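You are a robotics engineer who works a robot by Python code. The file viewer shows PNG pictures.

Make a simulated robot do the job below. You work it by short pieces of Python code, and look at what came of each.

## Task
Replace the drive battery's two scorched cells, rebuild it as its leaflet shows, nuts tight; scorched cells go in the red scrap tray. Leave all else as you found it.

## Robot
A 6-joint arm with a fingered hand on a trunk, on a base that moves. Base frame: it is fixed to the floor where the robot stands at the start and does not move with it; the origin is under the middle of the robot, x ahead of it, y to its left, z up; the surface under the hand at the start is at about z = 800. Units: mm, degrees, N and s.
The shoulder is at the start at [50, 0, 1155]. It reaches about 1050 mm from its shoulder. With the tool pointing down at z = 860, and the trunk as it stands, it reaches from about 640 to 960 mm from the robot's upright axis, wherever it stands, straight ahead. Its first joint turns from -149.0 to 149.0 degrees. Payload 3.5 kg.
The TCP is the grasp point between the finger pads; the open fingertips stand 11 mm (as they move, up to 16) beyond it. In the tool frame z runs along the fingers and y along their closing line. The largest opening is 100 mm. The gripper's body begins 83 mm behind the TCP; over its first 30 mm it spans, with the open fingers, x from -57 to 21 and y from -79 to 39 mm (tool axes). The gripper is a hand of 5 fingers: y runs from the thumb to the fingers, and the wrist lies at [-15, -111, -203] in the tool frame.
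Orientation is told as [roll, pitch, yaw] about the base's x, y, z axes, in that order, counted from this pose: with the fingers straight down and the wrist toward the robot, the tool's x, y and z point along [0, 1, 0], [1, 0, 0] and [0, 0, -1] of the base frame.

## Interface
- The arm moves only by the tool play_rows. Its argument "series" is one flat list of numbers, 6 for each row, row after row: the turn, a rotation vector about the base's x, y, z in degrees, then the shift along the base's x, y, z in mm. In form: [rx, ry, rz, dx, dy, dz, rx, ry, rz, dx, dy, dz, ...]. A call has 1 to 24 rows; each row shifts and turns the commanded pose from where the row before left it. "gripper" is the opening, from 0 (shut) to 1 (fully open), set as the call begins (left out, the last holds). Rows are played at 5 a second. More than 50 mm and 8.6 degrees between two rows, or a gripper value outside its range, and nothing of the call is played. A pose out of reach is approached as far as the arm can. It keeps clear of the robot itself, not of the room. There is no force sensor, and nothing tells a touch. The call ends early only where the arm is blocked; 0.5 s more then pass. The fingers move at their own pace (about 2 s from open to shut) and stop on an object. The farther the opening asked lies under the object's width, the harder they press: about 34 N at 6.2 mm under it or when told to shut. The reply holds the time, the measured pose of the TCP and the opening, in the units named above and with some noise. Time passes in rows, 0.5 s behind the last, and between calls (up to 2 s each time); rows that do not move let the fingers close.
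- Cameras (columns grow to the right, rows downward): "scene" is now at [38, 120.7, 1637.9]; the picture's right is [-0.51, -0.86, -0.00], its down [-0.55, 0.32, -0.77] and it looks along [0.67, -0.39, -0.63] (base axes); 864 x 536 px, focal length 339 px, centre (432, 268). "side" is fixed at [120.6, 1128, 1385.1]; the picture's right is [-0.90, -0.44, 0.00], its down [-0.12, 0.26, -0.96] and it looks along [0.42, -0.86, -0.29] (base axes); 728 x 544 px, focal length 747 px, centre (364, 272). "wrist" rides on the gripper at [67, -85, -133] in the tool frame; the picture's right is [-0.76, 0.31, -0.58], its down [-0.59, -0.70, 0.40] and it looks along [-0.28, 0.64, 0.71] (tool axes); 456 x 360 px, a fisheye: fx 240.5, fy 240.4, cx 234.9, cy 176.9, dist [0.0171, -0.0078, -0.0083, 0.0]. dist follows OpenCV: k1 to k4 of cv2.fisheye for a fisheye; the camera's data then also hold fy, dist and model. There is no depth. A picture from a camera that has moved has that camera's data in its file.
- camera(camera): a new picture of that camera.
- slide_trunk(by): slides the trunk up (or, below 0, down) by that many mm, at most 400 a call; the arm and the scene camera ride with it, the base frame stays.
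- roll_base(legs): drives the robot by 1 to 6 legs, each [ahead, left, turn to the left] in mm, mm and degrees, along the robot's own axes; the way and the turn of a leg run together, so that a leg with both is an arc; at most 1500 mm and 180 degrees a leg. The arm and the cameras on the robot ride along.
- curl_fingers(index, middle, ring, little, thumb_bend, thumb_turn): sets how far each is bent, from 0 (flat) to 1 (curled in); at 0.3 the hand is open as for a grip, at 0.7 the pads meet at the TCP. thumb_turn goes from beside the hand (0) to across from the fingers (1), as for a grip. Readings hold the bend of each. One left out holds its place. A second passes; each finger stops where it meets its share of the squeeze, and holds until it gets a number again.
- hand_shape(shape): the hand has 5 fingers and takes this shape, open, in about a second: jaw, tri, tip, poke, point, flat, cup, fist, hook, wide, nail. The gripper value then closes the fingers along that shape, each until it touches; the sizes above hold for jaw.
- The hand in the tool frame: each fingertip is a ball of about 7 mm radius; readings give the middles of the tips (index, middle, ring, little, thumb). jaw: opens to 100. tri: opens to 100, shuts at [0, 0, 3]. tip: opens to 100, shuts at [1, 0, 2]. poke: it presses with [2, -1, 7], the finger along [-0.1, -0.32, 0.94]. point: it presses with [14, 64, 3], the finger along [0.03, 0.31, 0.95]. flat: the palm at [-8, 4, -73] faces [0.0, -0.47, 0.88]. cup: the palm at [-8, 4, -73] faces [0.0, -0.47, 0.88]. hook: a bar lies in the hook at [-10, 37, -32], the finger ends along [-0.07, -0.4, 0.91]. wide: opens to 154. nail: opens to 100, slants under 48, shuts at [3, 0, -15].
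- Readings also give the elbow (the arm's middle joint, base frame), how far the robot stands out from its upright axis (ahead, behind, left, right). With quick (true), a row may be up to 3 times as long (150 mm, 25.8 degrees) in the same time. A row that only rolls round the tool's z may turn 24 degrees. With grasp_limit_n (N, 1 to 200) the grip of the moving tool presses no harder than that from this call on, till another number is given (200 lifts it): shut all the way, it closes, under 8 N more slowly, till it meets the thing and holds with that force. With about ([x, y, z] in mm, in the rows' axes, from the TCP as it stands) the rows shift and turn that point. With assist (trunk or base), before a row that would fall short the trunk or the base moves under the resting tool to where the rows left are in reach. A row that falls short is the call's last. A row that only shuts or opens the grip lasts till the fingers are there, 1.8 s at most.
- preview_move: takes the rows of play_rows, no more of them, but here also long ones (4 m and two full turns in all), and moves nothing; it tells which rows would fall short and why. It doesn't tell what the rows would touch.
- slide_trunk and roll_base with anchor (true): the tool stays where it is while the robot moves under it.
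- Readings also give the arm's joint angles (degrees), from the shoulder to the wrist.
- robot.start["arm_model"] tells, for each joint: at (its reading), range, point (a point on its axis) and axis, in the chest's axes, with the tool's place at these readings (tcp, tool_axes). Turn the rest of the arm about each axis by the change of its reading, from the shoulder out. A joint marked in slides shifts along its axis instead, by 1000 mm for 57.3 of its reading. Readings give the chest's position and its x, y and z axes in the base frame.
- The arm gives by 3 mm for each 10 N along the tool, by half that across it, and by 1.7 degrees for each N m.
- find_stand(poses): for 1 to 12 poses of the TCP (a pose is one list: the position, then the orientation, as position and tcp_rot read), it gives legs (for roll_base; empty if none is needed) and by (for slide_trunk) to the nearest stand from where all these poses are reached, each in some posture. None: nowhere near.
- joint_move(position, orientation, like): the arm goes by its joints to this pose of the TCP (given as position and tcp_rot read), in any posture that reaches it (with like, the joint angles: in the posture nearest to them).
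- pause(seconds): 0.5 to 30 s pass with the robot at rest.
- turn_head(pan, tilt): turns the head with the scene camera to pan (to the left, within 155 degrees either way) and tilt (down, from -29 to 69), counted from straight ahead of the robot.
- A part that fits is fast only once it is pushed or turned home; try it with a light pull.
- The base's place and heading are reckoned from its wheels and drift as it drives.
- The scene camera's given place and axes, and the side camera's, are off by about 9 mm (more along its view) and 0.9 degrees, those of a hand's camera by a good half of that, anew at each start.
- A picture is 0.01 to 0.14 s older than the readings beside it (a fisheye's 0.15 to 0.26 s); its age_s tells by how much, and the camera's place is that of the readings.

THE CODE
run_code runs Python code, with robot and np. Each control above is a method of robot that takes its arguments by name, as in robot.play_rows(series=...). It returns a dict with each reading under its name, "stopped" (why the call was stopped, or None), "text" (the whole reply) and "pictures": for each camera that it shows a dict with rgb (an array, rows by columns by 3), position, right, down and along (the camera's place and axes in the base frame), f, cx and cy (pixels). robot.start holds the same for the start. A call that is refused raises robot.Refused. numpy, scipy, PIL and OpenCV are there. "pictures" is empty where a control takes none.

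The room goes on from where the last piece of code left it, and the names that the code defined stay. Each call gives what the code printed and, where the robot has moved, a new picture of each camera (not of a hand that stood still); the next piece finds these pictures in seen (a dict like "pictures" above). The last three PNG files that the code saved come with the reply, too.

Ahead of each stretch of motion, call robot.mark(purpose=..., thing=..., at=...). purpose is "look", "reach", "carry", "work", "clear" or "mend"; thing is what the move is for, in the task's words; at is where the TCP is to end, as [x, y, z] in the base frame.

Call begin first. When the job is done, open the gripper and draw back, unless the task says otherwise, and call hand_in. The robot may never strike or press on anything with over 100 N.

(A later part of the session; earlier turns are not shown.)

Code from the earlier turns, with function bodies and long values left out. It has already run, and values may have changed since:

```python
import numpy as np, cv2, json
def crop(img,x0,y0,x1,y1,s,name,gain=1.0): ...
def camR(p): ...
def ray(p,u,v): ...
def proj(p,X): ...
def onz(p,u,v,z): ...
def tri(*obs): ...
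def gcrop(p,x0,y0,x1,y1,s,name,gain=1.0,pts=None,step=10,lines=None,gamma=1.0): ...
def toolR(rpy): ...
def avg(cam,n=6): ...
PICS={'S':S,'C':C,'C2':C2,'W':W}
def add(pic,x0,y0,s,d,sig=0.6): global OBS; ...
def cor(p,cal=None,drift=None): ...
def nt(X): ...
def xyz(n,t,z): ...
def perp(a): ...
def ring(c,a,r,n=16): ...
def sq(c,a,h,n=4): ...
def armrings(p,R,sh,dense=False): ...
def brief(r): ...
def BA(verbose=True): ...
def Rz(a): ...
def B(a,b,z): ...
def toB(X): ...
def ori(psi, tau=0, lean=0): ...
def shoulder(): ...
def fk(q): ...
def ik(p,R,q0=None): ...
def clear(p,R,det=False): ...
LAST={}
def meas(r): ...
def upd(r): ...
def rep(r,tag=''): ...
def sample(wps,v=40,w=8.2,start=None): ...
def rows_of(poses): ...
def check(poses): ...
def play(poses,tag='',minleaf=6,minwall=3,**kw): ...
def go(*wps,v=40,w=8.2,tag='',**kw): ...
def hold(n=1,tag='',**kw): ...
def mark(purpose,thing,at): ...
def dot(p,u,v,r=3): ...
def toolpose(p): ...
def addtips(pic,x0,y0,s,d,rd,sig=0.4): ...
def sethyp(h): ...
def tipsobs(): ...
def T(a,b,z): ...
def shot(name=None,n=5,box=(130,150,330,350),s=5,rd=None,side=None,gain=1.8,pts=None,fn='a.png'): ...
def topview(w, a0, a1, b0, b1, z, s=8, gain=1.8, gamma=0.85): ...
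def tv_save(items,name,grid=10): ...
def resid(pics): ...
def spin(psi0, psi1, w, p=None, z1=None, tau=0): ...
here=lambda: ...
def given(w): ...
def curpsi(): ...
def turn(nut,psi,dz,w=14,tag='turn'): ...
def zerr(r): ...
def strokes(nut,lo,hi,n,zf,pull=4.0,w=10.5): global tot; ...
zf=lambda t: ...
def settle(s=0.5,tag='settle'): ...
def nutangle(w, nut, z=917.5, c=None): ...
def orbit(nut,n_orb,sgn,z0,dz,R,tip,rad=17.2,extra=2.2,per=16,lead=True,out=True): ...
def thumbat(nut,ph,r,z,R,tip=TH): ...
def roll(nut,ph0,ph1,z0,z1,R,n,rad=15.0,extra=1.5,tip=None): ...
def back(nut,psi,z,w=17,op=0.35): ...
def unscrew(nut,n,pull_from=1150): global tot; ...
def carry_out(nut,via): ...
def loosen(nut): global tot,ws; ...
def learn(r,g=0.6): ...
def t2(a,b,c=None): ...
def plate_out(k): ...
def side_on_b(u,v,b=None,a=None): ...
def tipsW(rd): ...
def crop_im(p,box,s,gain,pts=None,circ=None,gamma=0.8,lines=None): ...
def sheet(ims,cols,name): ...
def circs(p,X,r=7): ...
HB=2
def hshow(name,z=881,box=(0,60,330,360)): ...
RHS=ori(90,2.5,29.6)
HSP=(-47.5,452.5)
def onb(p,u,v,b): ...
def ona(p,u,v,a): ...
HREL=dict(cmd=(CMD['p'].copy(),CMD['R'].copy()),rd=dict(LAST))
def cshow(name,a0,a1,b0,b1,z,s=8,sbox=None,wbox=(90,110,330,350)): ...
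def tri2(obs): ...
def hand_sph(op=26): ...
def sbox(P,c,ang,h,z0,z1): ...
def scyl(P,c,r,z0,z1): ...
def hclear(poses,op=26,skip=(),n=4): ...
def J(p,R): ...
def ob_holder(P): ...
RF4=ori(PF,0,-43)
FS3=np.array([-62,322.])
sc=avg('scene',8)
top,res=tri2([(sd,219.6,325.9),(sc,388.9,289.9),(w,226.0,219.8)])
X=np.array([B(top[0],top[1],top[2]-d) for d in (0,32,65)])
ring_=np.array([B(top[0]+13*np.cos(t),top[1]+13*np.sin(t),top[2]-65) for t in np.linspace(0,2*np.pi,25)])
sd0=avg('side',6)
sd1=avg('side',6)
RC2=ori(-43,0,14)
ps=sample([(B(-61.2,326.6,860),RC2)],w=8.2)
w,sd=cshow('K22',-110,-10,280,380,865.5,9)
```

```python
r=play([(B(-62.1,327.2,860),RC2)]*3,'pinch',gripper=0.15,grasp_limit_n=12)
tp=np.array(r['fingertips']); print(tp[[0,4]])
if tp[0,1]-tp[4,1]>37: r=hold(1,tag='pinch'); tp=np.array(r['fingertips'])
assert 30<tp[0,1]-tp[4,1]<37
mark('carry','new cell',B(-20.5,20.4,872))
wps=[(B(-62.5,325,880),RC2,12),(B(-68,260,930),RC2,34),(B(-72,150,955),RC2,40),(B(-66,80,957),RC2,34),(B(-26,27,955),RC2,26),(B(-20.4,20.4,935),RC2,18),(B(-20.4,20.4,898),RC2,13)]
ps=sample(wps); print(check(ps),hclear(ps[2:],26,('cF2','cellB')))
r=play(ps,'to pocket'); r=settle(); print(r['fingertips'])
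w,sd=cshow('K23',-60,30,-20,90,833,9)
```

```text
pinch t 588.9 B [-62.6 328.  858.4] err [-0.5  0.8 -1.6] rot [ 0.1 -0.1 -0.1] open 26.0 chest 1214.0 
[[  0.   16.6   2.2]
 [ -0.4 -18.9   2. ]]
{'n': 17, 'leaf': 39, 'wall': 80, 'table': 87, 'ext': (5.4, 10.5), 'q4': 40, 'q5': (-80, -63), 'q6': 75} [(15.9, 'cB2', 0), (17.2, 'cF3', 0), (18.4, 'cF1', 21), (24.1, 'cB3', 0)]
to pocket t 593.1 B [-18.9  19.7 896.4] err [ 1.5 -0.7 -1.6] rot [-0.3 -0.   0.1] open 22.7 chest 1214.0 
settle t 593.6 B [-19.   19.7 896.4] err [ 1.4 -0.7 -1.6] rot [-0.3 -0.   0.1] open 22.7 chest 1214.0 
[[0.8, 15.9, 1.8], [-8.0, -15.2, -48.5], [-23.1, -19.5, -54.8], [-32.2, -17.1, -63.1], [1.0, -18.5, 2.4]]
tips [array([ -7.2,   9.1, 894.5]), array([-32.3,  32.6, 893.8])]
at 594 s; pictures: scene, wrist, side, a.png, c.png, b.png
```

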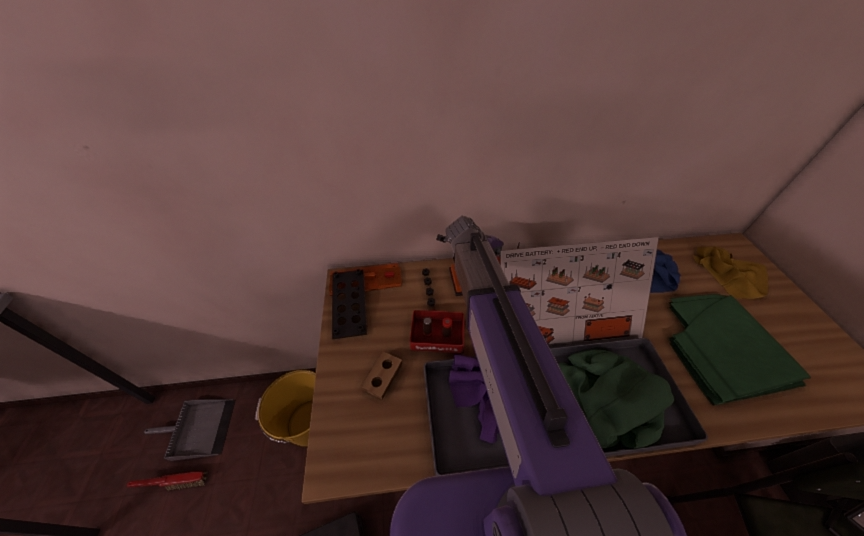

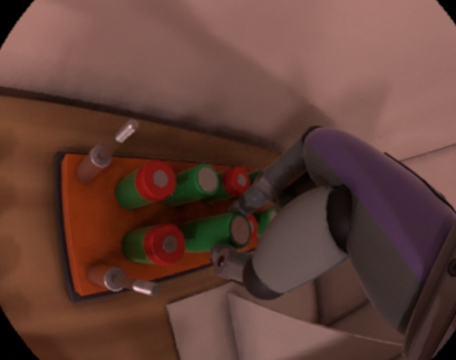

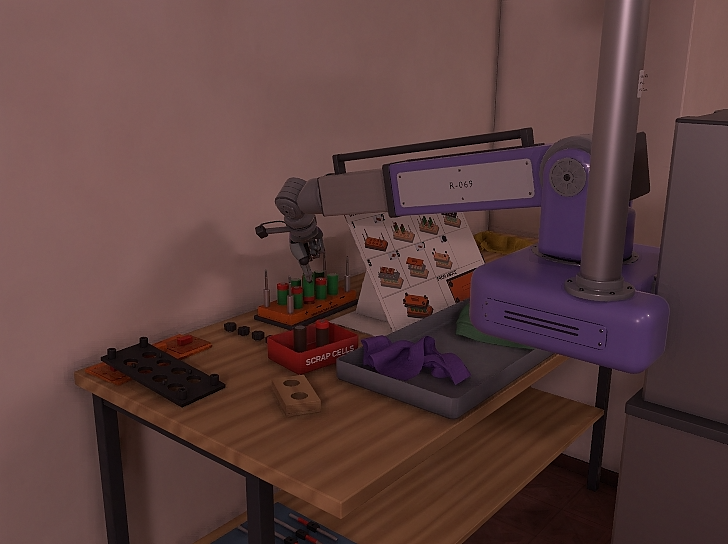

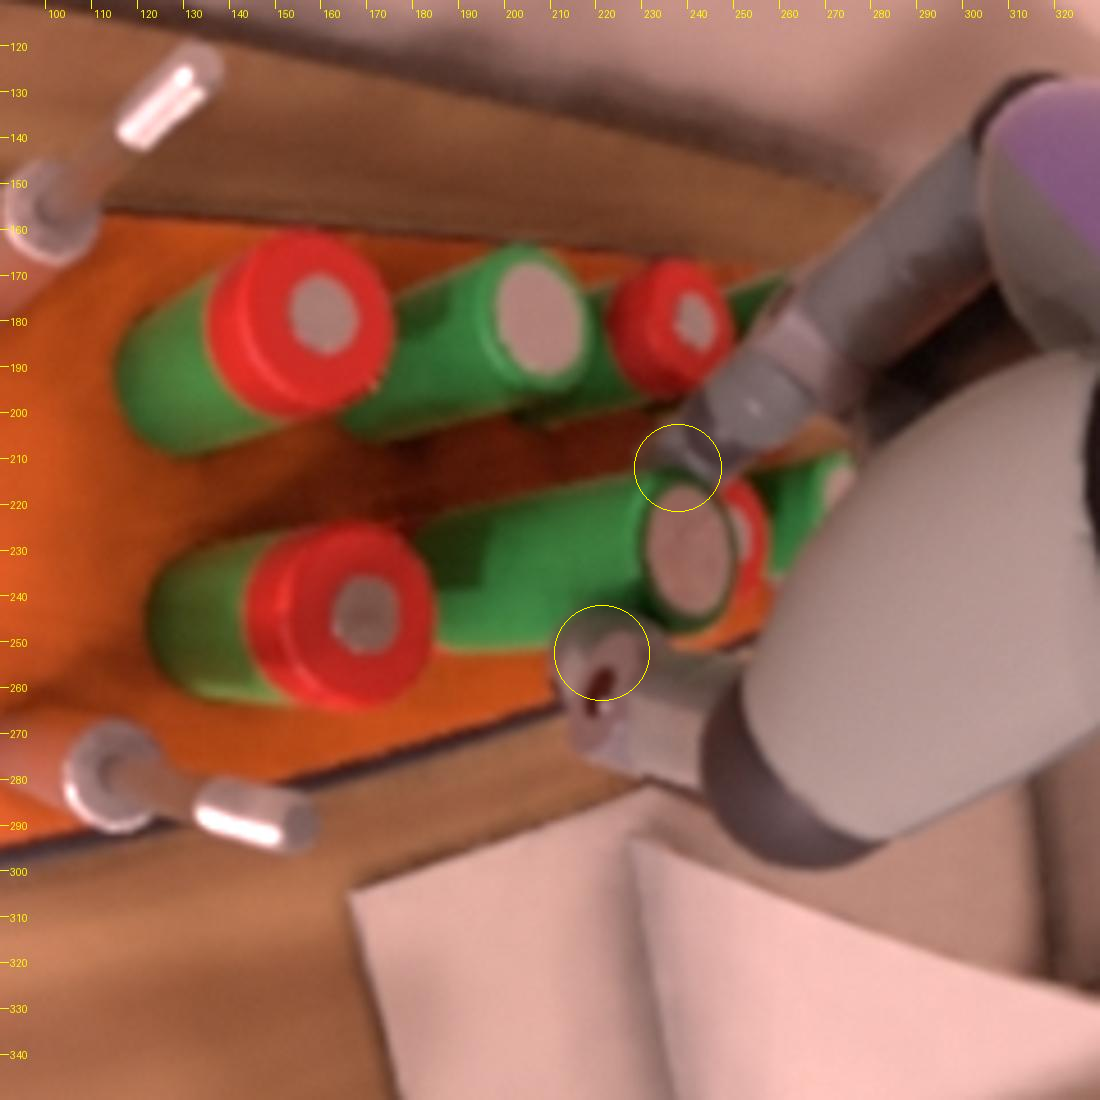

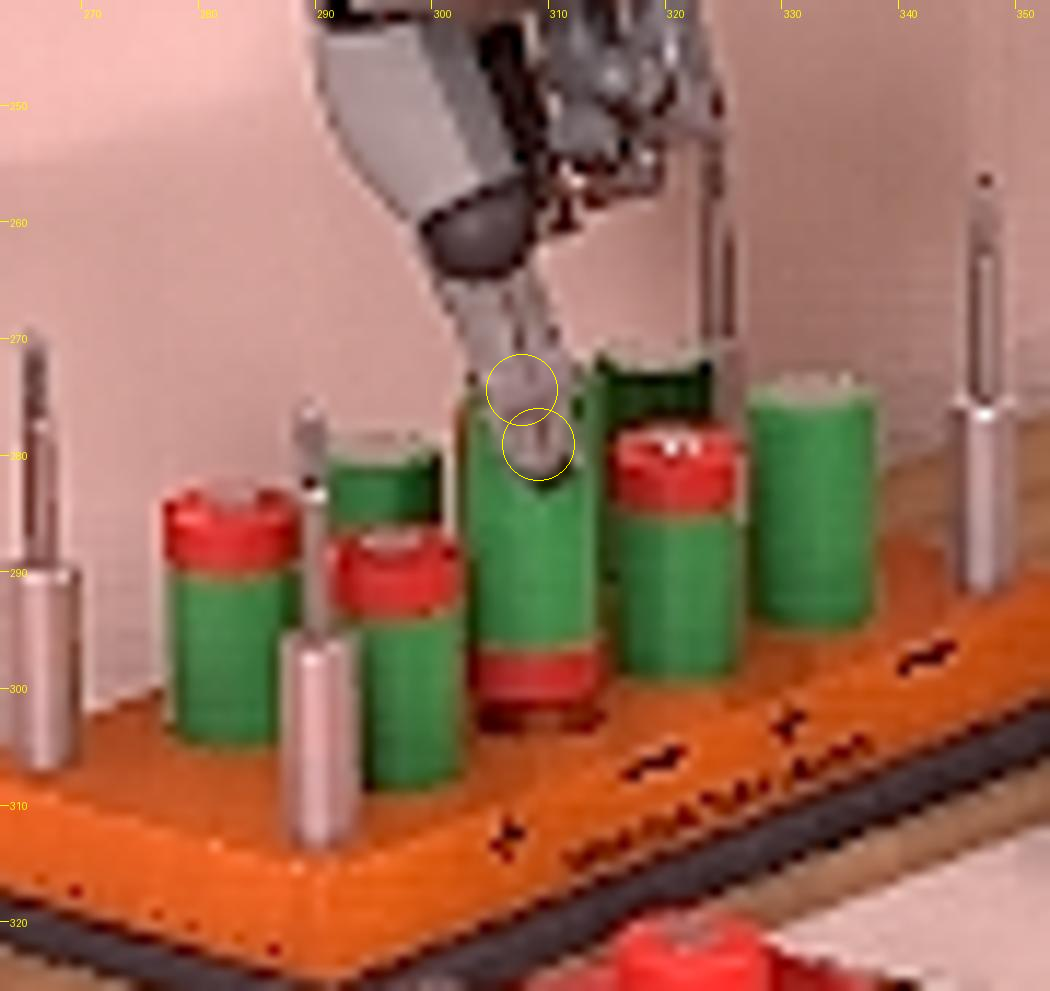

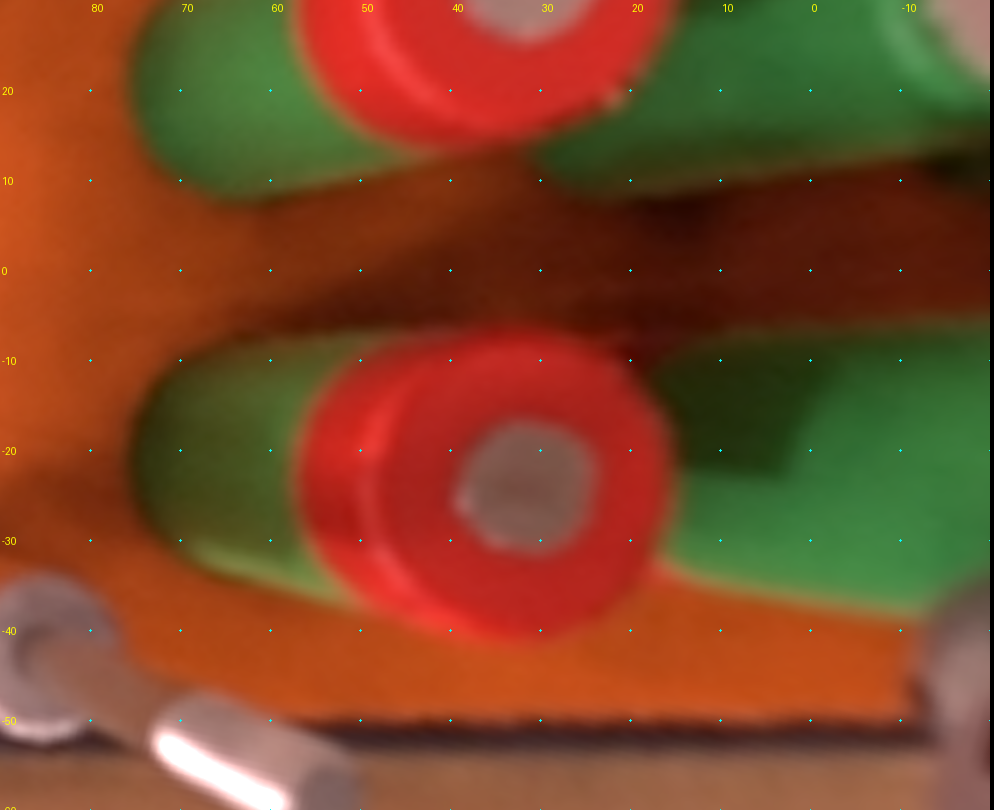

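```python
r=go((B(-20.6,20.3,888),RC2),v=2.6,tag='enter'); r=settle()
w=shot('K24',box=None); sdA=avg('side',6)
e=toB(meas(r)[0])[2]-888
d=np.abs(PICS['K24']['rgb'][218:248,226:252]-PICS['K23']['rgb'][218:248,226:252]).mean(); print('z err',e,'in-hand change',d)
if e<0.6:
    mark('work','new cell',B(-20.6,20.3,872))
    r=go((B(-20.6,20.3,873),RC2),v=3.5,tag='seat'); r=settle()
w,sd=cshow('K25',-60,50,-50,90,879,7)
```

```text
enter t 594.9 B [-21.   21.9 886.9] err [-0.4  1.6 -1.1] rot [-0.3 -0.   0.1] open 22.7 chest 1214.0 
settle t 595.4 B [-21.   21.9 886.9] err [-0.4  1.6 -1.1] rot [-0.3 -0.   0.1] open 22.7 chest 1214.0 
z err -1.1000000000000227 in-hand change 4.3055553
seat t 596.9 B [-20.6  20.7 873.5] err [0.  0.4 0.5] rot [-0.3 -0.   0.1] open 22.7 chest 1214.1 
settle t 597.4 B [-20.7  20.7 873.6] err [-0.1  0.4  0.6] rot [-0.3 -0.   0.1] open 22.7 chest 1214.0 
tips [array([ -8.8,  10.1, 871.7]), array([-34. ,  33.6, 871. ])]
at 597 s; pictures: scene, wrist, side, a.png, c.png, b.png
```

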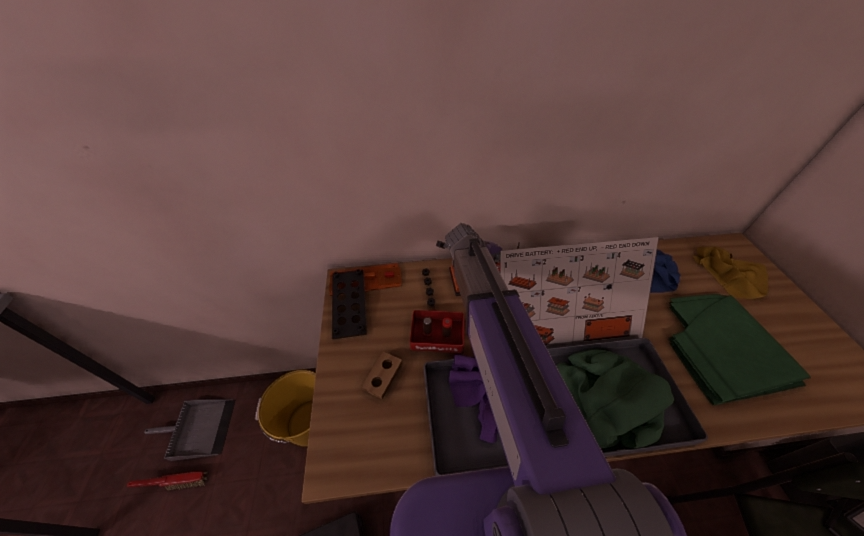

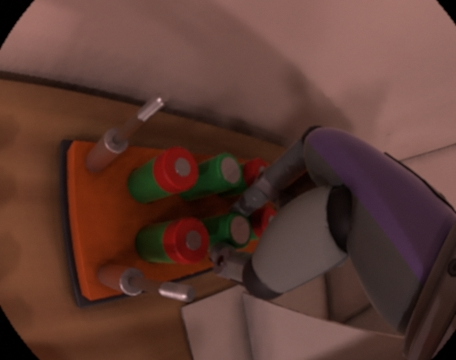

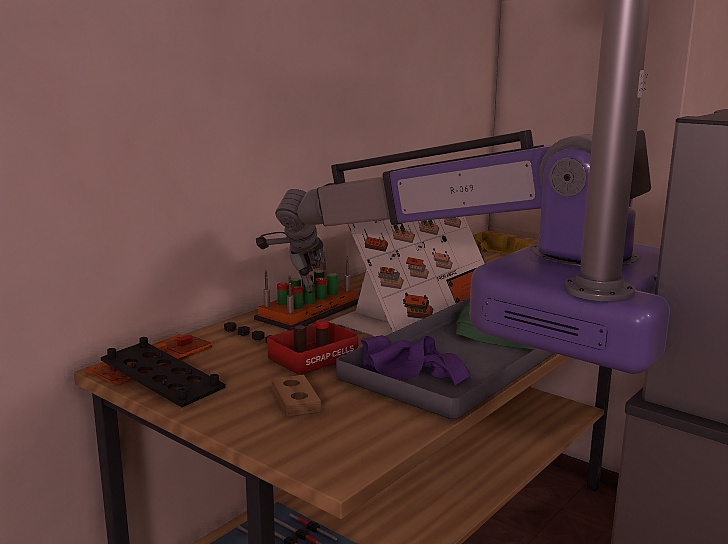

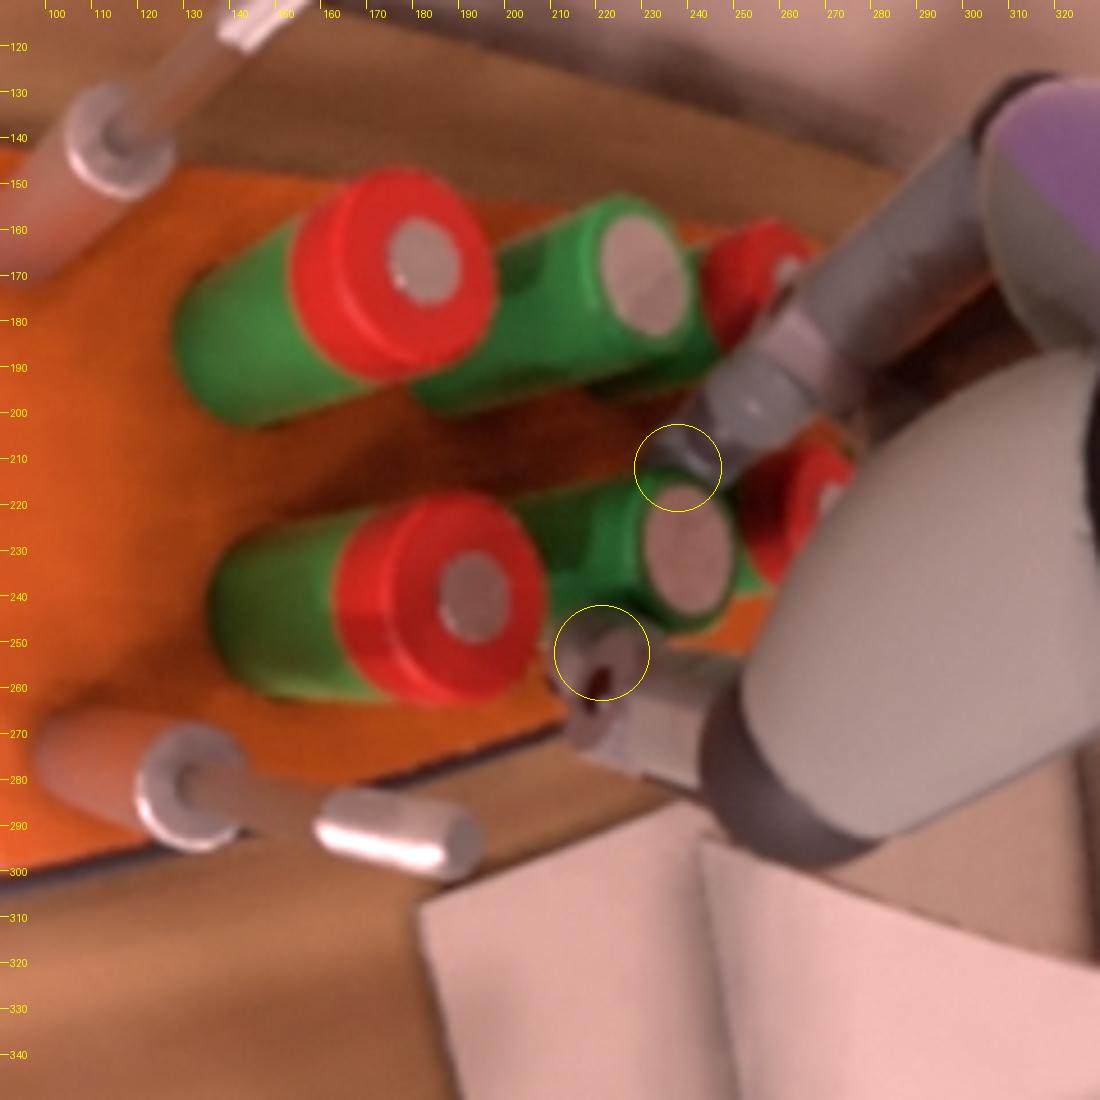

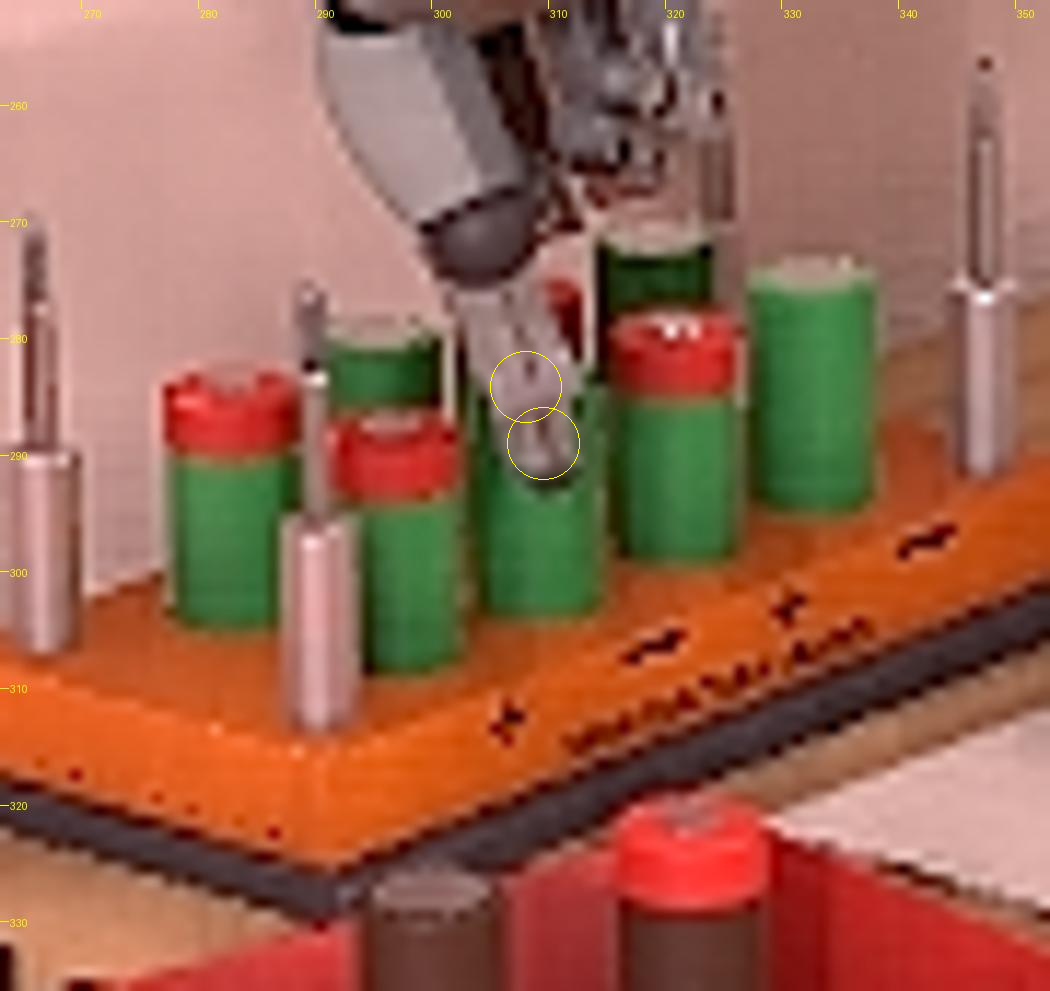

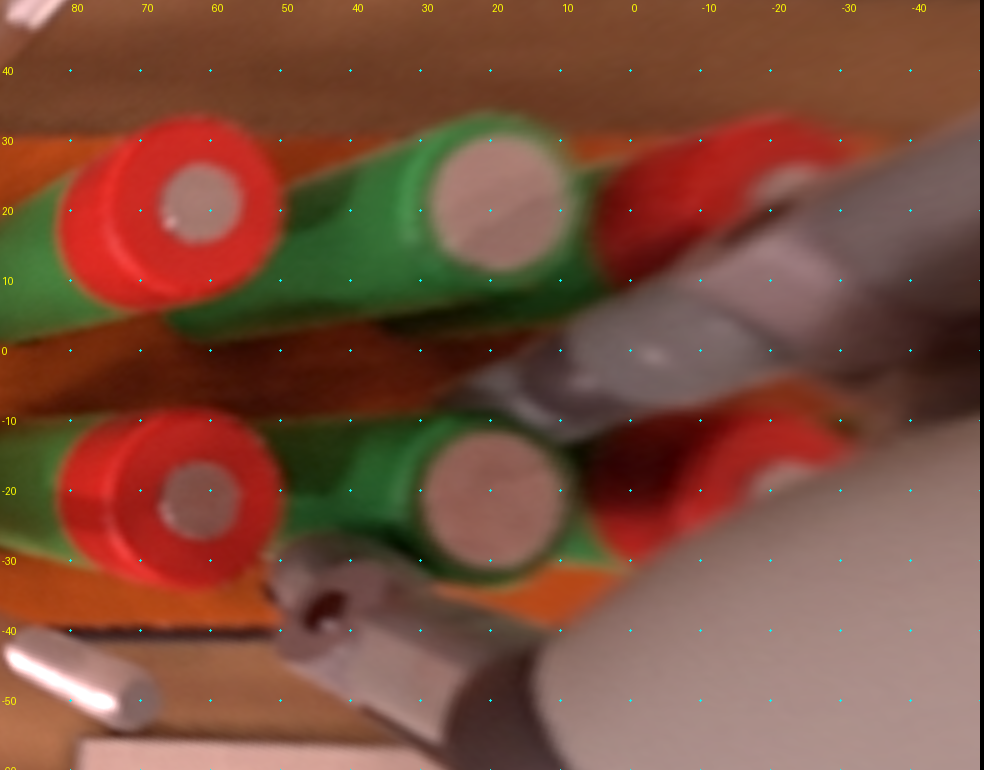

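```python
mark('clear','new cell',B(-21,21,905))
r=hold(1,tag='open',gripper=0.36)
mark('reach','cell holder',HREL['cmd'][0])
wps=[(B(-20.6,21,905),RC2,18),(B(-24,50,945),ori(-38,0,15),30),(B(-36,230,945),ori(20,1,21),42),(B(-46,420,895),ori(82,2.5,28.5),42),(B(*HSP,858),RHS,22)]
ps=sample(wps); print(check(ps),hclear(ps[3:],36,('cellB',)))
r=play(ps,'to holder')
r=robot.hand_shape(shape='tri'); rep(r,'tri')
r=robot.curl_fingers(index=.23,middle=.23,thumb_bend=.15); rep(r,'open'); print(r['fingertips'],r['bend'])
w=shot('H11',box=None); sd=avg('side',10); PICS['SDH11']=sd
crop_im(sd,(252,245,362,330),10,2.2).save('c.png')
sheet([crop_im(PICS[k],(20,40,330,350),1.9,2.0) for k in ('T0','H11')],2,'a.png')
sheet([crop_im(PICS[k],(90,330,240,420),6,2.2) for k in ('SDT0','SDH11')],1,'b.png')
```

```text
open t 599.3 B [-19.9  21.5 872.6] err [ 0.7  1.2 -0.4] rot [-0.3 -0.   0.1] open 32.9 chest 1214.0 
{'n': 22, 'leaf': 51, 'wall': 81, 'table': 77, 'ext': (4.1, 8.5), 'q4': 39, 'q5': (-66, -36), 'q6': 98} [(20.2, 'studFL', 21), (26.1, 'holder', 0), (40.2, 'studBL', 0), (46.0, 'table', 0)]
to holder t 604.4 B [-48.8 452.9 856.4] err [-1.3  0.4 -1.6] rot [ 0.2 -0.1  0.2] open 32.9 chest 1214.0 
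tri t 605.3 B [-48.7 452.8 856.3] err [-1.2  0.3 -1.7] rot [ 0.2 -0.1  0.2] open 97.0 chest 1214.0 
open t 606.3 B [-48.7 452.8 856.3] err [-1.2  0.3 -1.7] rot [ 0.2 -0.1  0.2] open 112.7 chest 1214.0 
[[8.1, 65.5, -3.8], [-10.5, 68.3, 1.1], [-23.0, -16.4, -41.1], [-32.8, -16.6, -49.3], [0.0, -61.9, 1.0]] [0.23, 0.23, 0.94, 0.96, 0.12, 0.98]
at 606 s; pictures: scene, wrist, side, c.png, a.png, b.png
```

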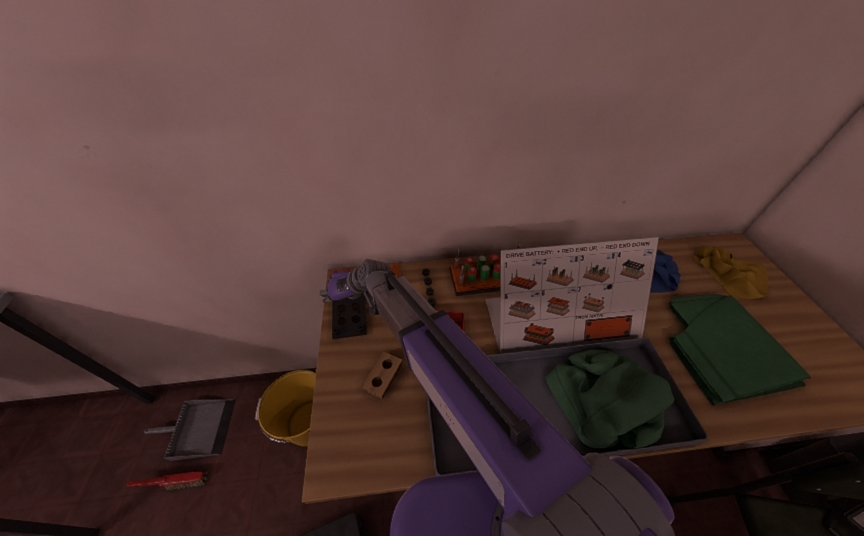

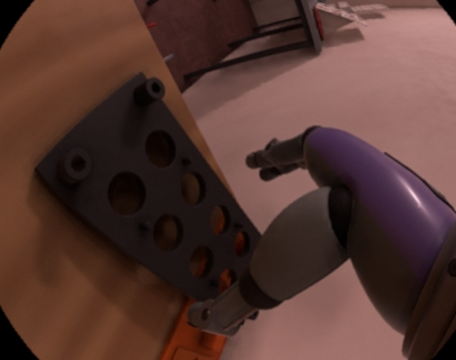

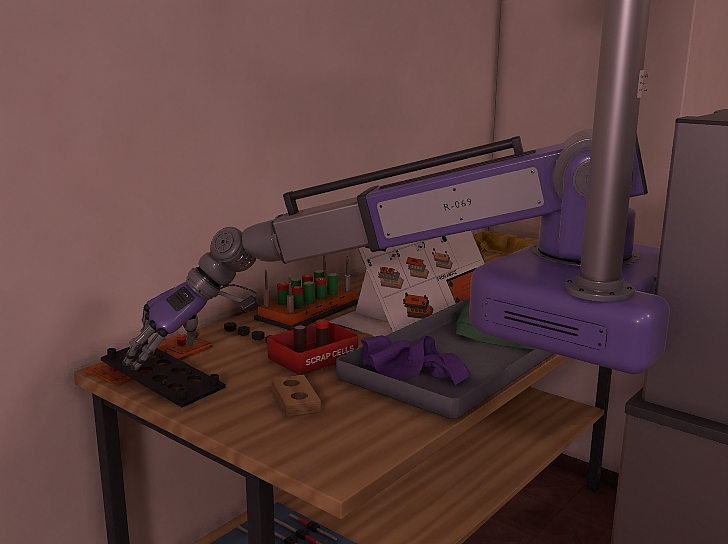

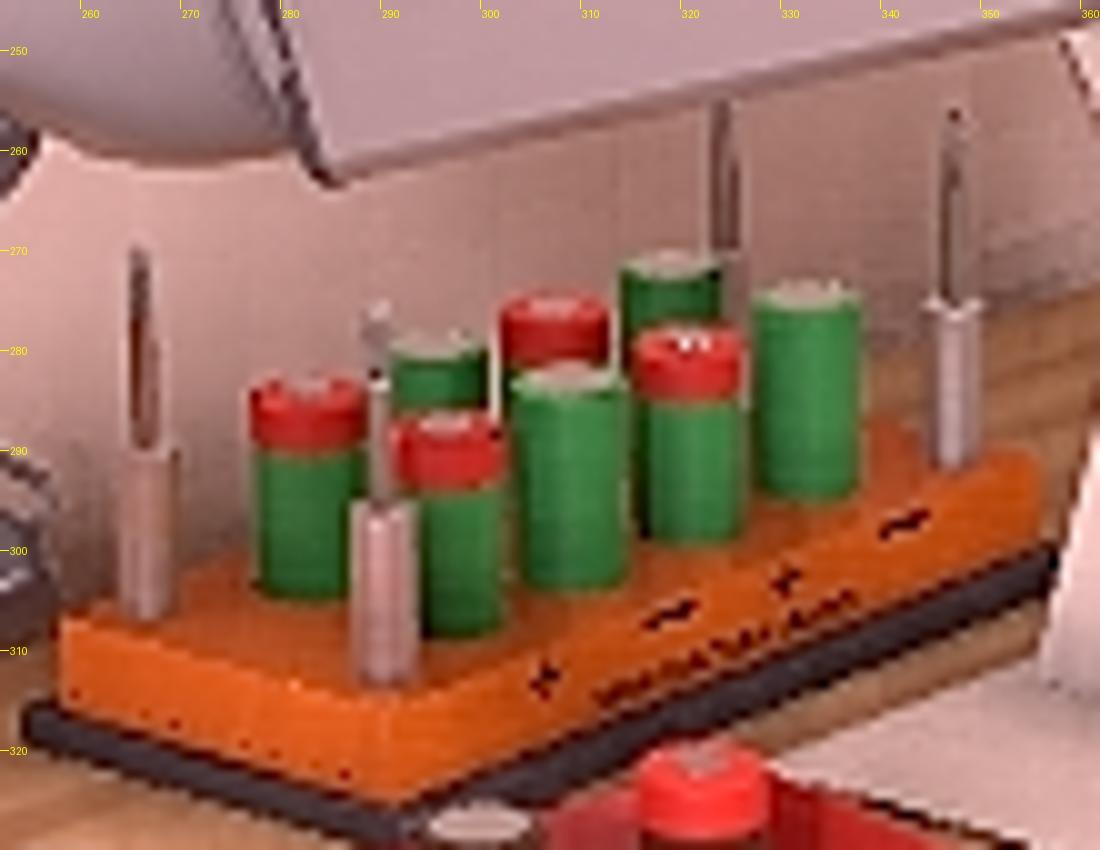

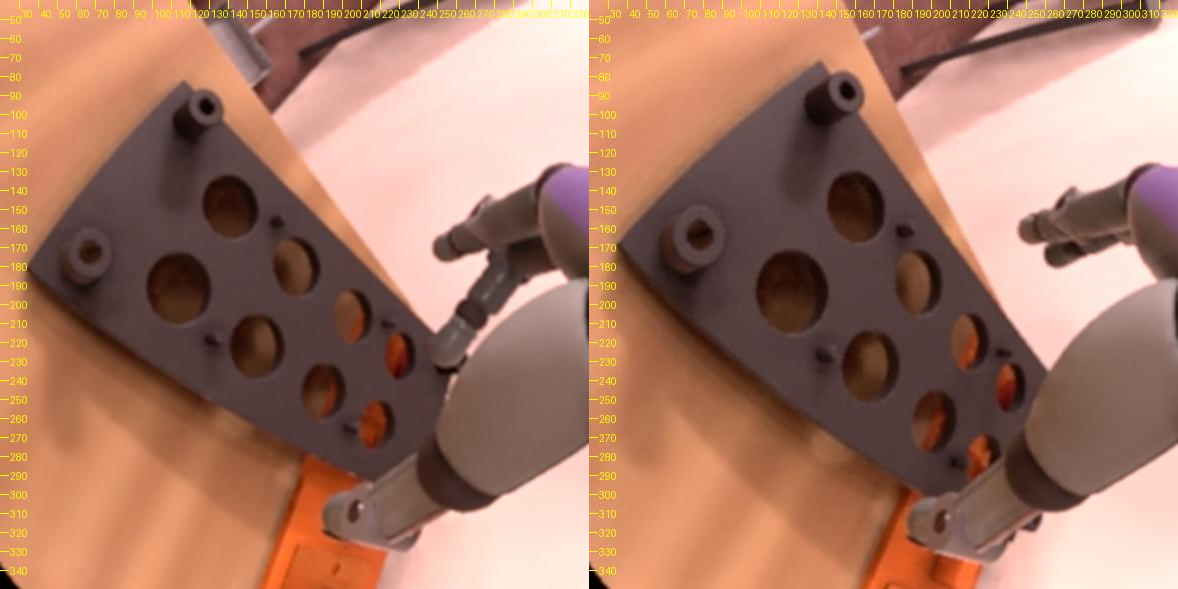

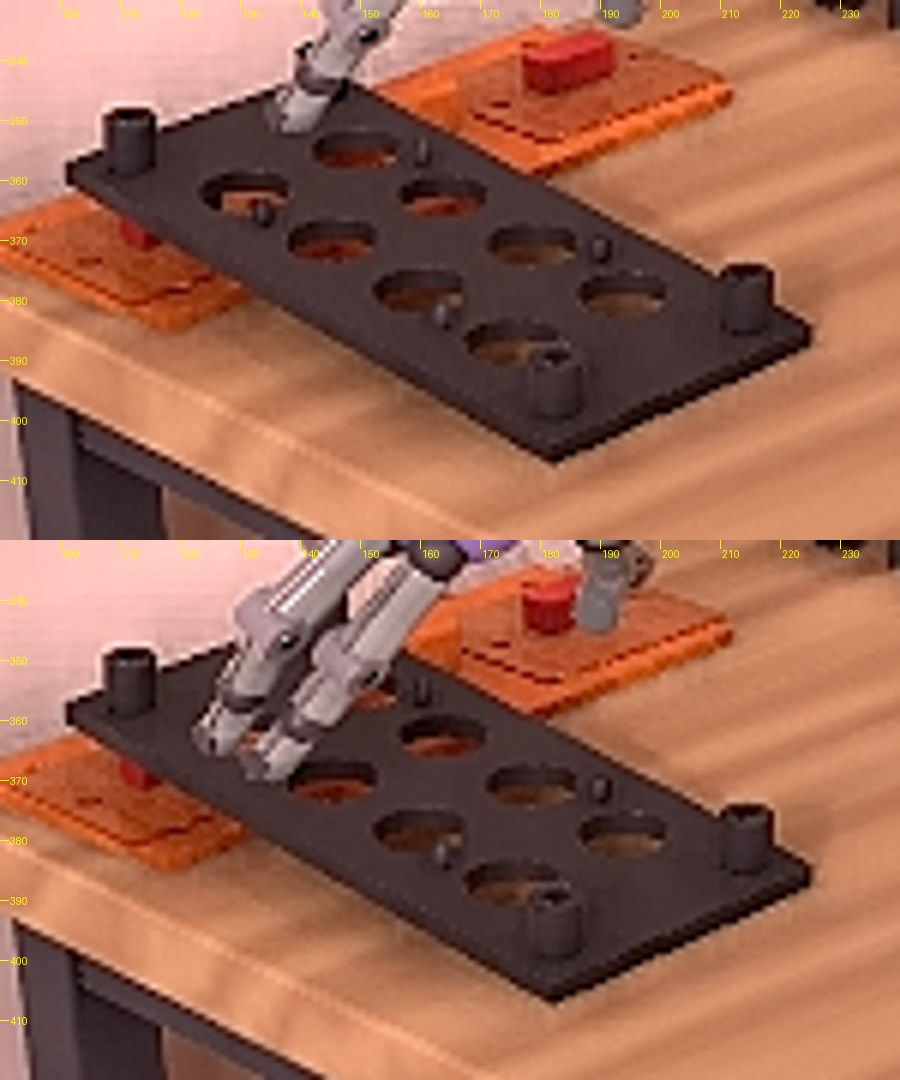

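```python
RHG=ori(90,2.3,33)
r=go((B(-46.6,453.3,830),RHG,14),(B(-46.6,453.3,816.9),RHG,6),tag='down'); r=settle()
w=shot('H12',box=None); sd=avg('side',10); PICS['SDH12']=sd
t=tipsW(LAST)[[0,1,4]]; print([toB(x).round(1) for x in t])
crop_im(sd,(80,300,270,420),6,2.2,circ=circs(sd,t)).save('c.png')
sheet([crop_im(PICS[k],(30,40,310,340),2.1,2.2,circ=circs(PICS[k],tipsW(PICS[k]['rd'])[[0,1,4]])) for k in ('H3','H12')],2,'a.png')
```

```text
down t 607.8 B [-47.3 453.1 816.5] err [-0.7 -0.2 -0.4] rot [-0.2 -0.1 -0. ] open 112.7 chest 1214.0 
settle t 608.3 B [-47.4 453.1 816.7] err [-0.8 -0.2 -0.2] rot [-0.1  0.   0.1] open 112.7 chest 1214.0 
[array([-54.9, 518.7, 813.2]), array([-35.9, 522.2, 819.8]), array([-48.1, 391.2, 818. ])]
at 608 s; pictures: scene, wrist, side, c.png, a.png
```

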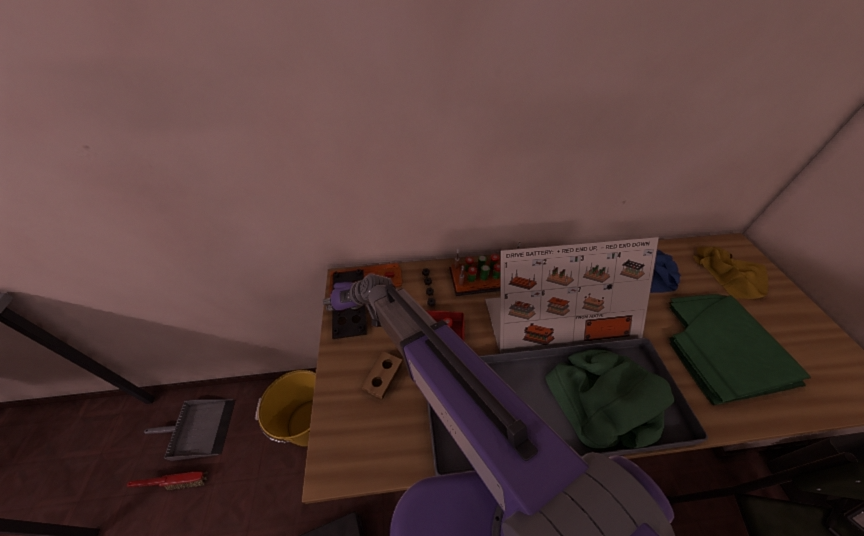

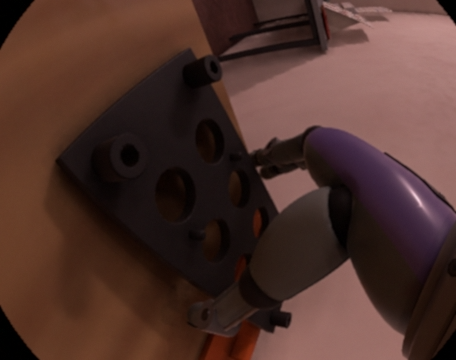

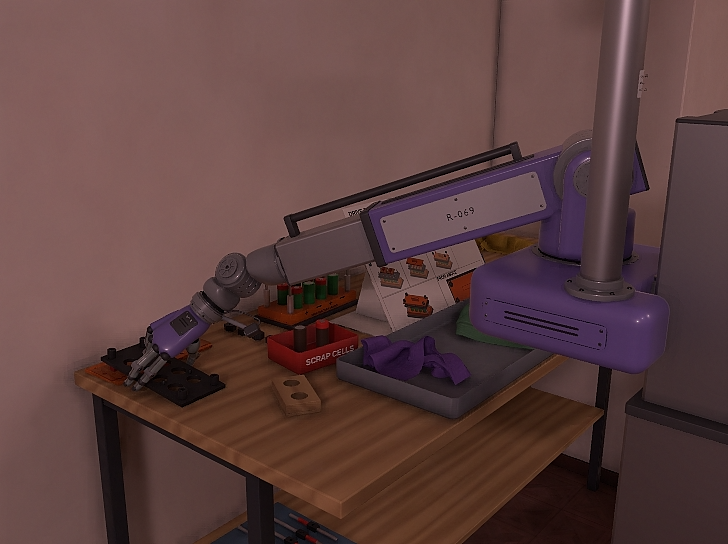

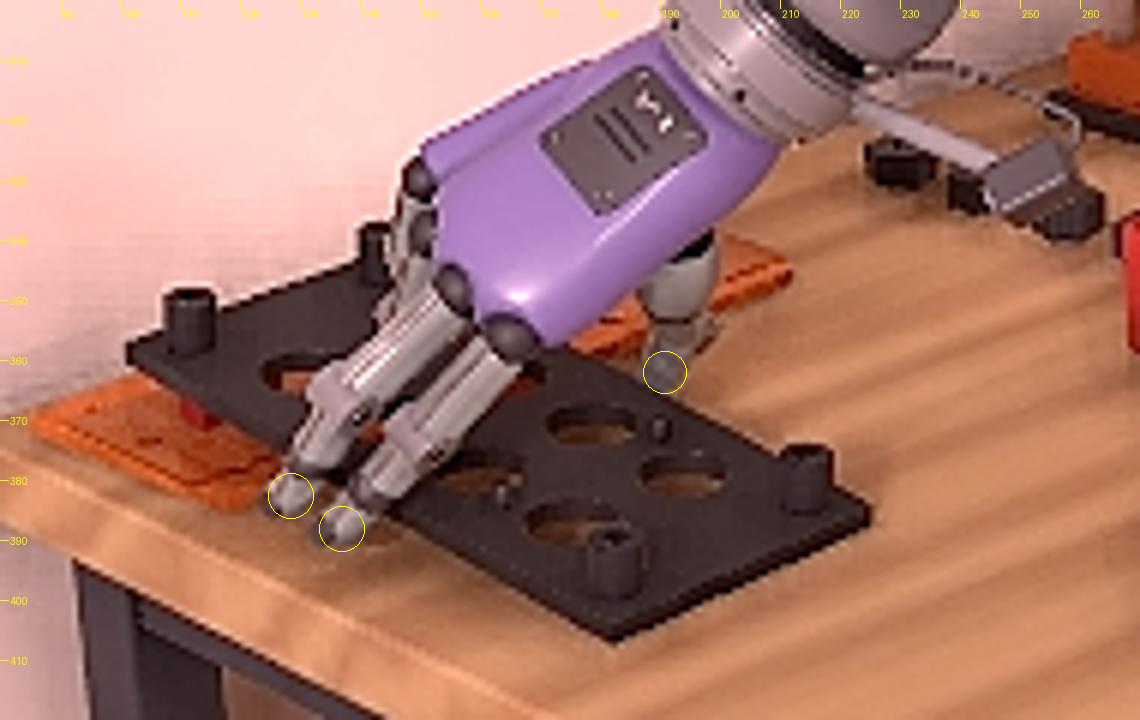

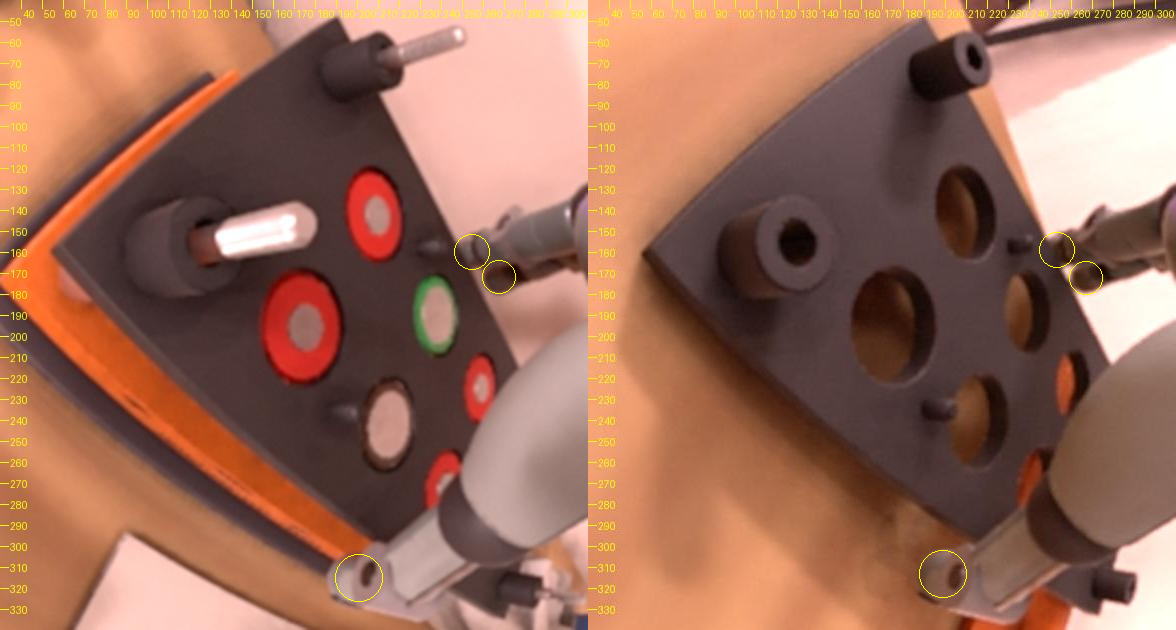

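```python
p1=B(-46.6,453.9,816.1)
r=play([(p1,RHG)]*7,'grip',gripper=0.88,grasp_limit_n=22); print(r['fingertips'])
w=shot('H13',box=None)
mark('carry','cell holder',B(0,HB,877))
r=go((p1+[0,0,16],RHG),v=4.5,tag='lift'); r=settle(); print(r['fingertips'])
w=shot('H14',box=None); sd=avg('side',10); PICS['SDH14']=sd
t=tipsW(LAST)[[0,1,4]]
crop_im(sd,(80,300,270,420),6,2.2,circ=circs(sd,t)).save('c.png')
sheet([crop_im(PICS[k],(30,40,310,340),2.1,2.2,circ=circs(PICS[k],tipsW(PICS[k]['rd'])[[0,1,4]])) for k in ('H8','H14')],2,'a.png')
sheet([crop_im(PICS[k],b,5,2.2) for b in [(40,110,150,200),(180,130,290,220)] for k in ('H8','H14')],2,'b.png')
```

```text
grip t 610.1 B [-48.4 452.9 816.7] err [-1.8 -1.   0.6] rot [ 0.1  0.  -0. ] open 98.8 chest 1214.0 
[[7.9, 57.6, -0.8], [-8.6, 54.0, 3.5], [-23.3, -20.5, -51.6], [-31.2, -16.6, -60.3], [-0.2, -53.8, 3.4]]
lift t 611.5 B [-46.  452.5 831.7] err [ 0.6 -1.4 -0.4] rot [-0.1 -0.1  0.1] open 98.9 chest 1214.0 
settle t 612.0 B [-46.  452.5 831.7] err [ 0.6 -1.4 -0.4] rot [-0.1 -0.1  0.1] open 98.9 chest 1214.0 
[[8.4, 56.5, 0.7], [-8.6, 54.0, 3.5], [-22.9, -19.4, -54.8], [-31.5, -17.1, -63.6], [0.6, -54.1, 4.1]]
at 612 s; pictures: scene, wrist, side, c.png, a.png, b.png
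```

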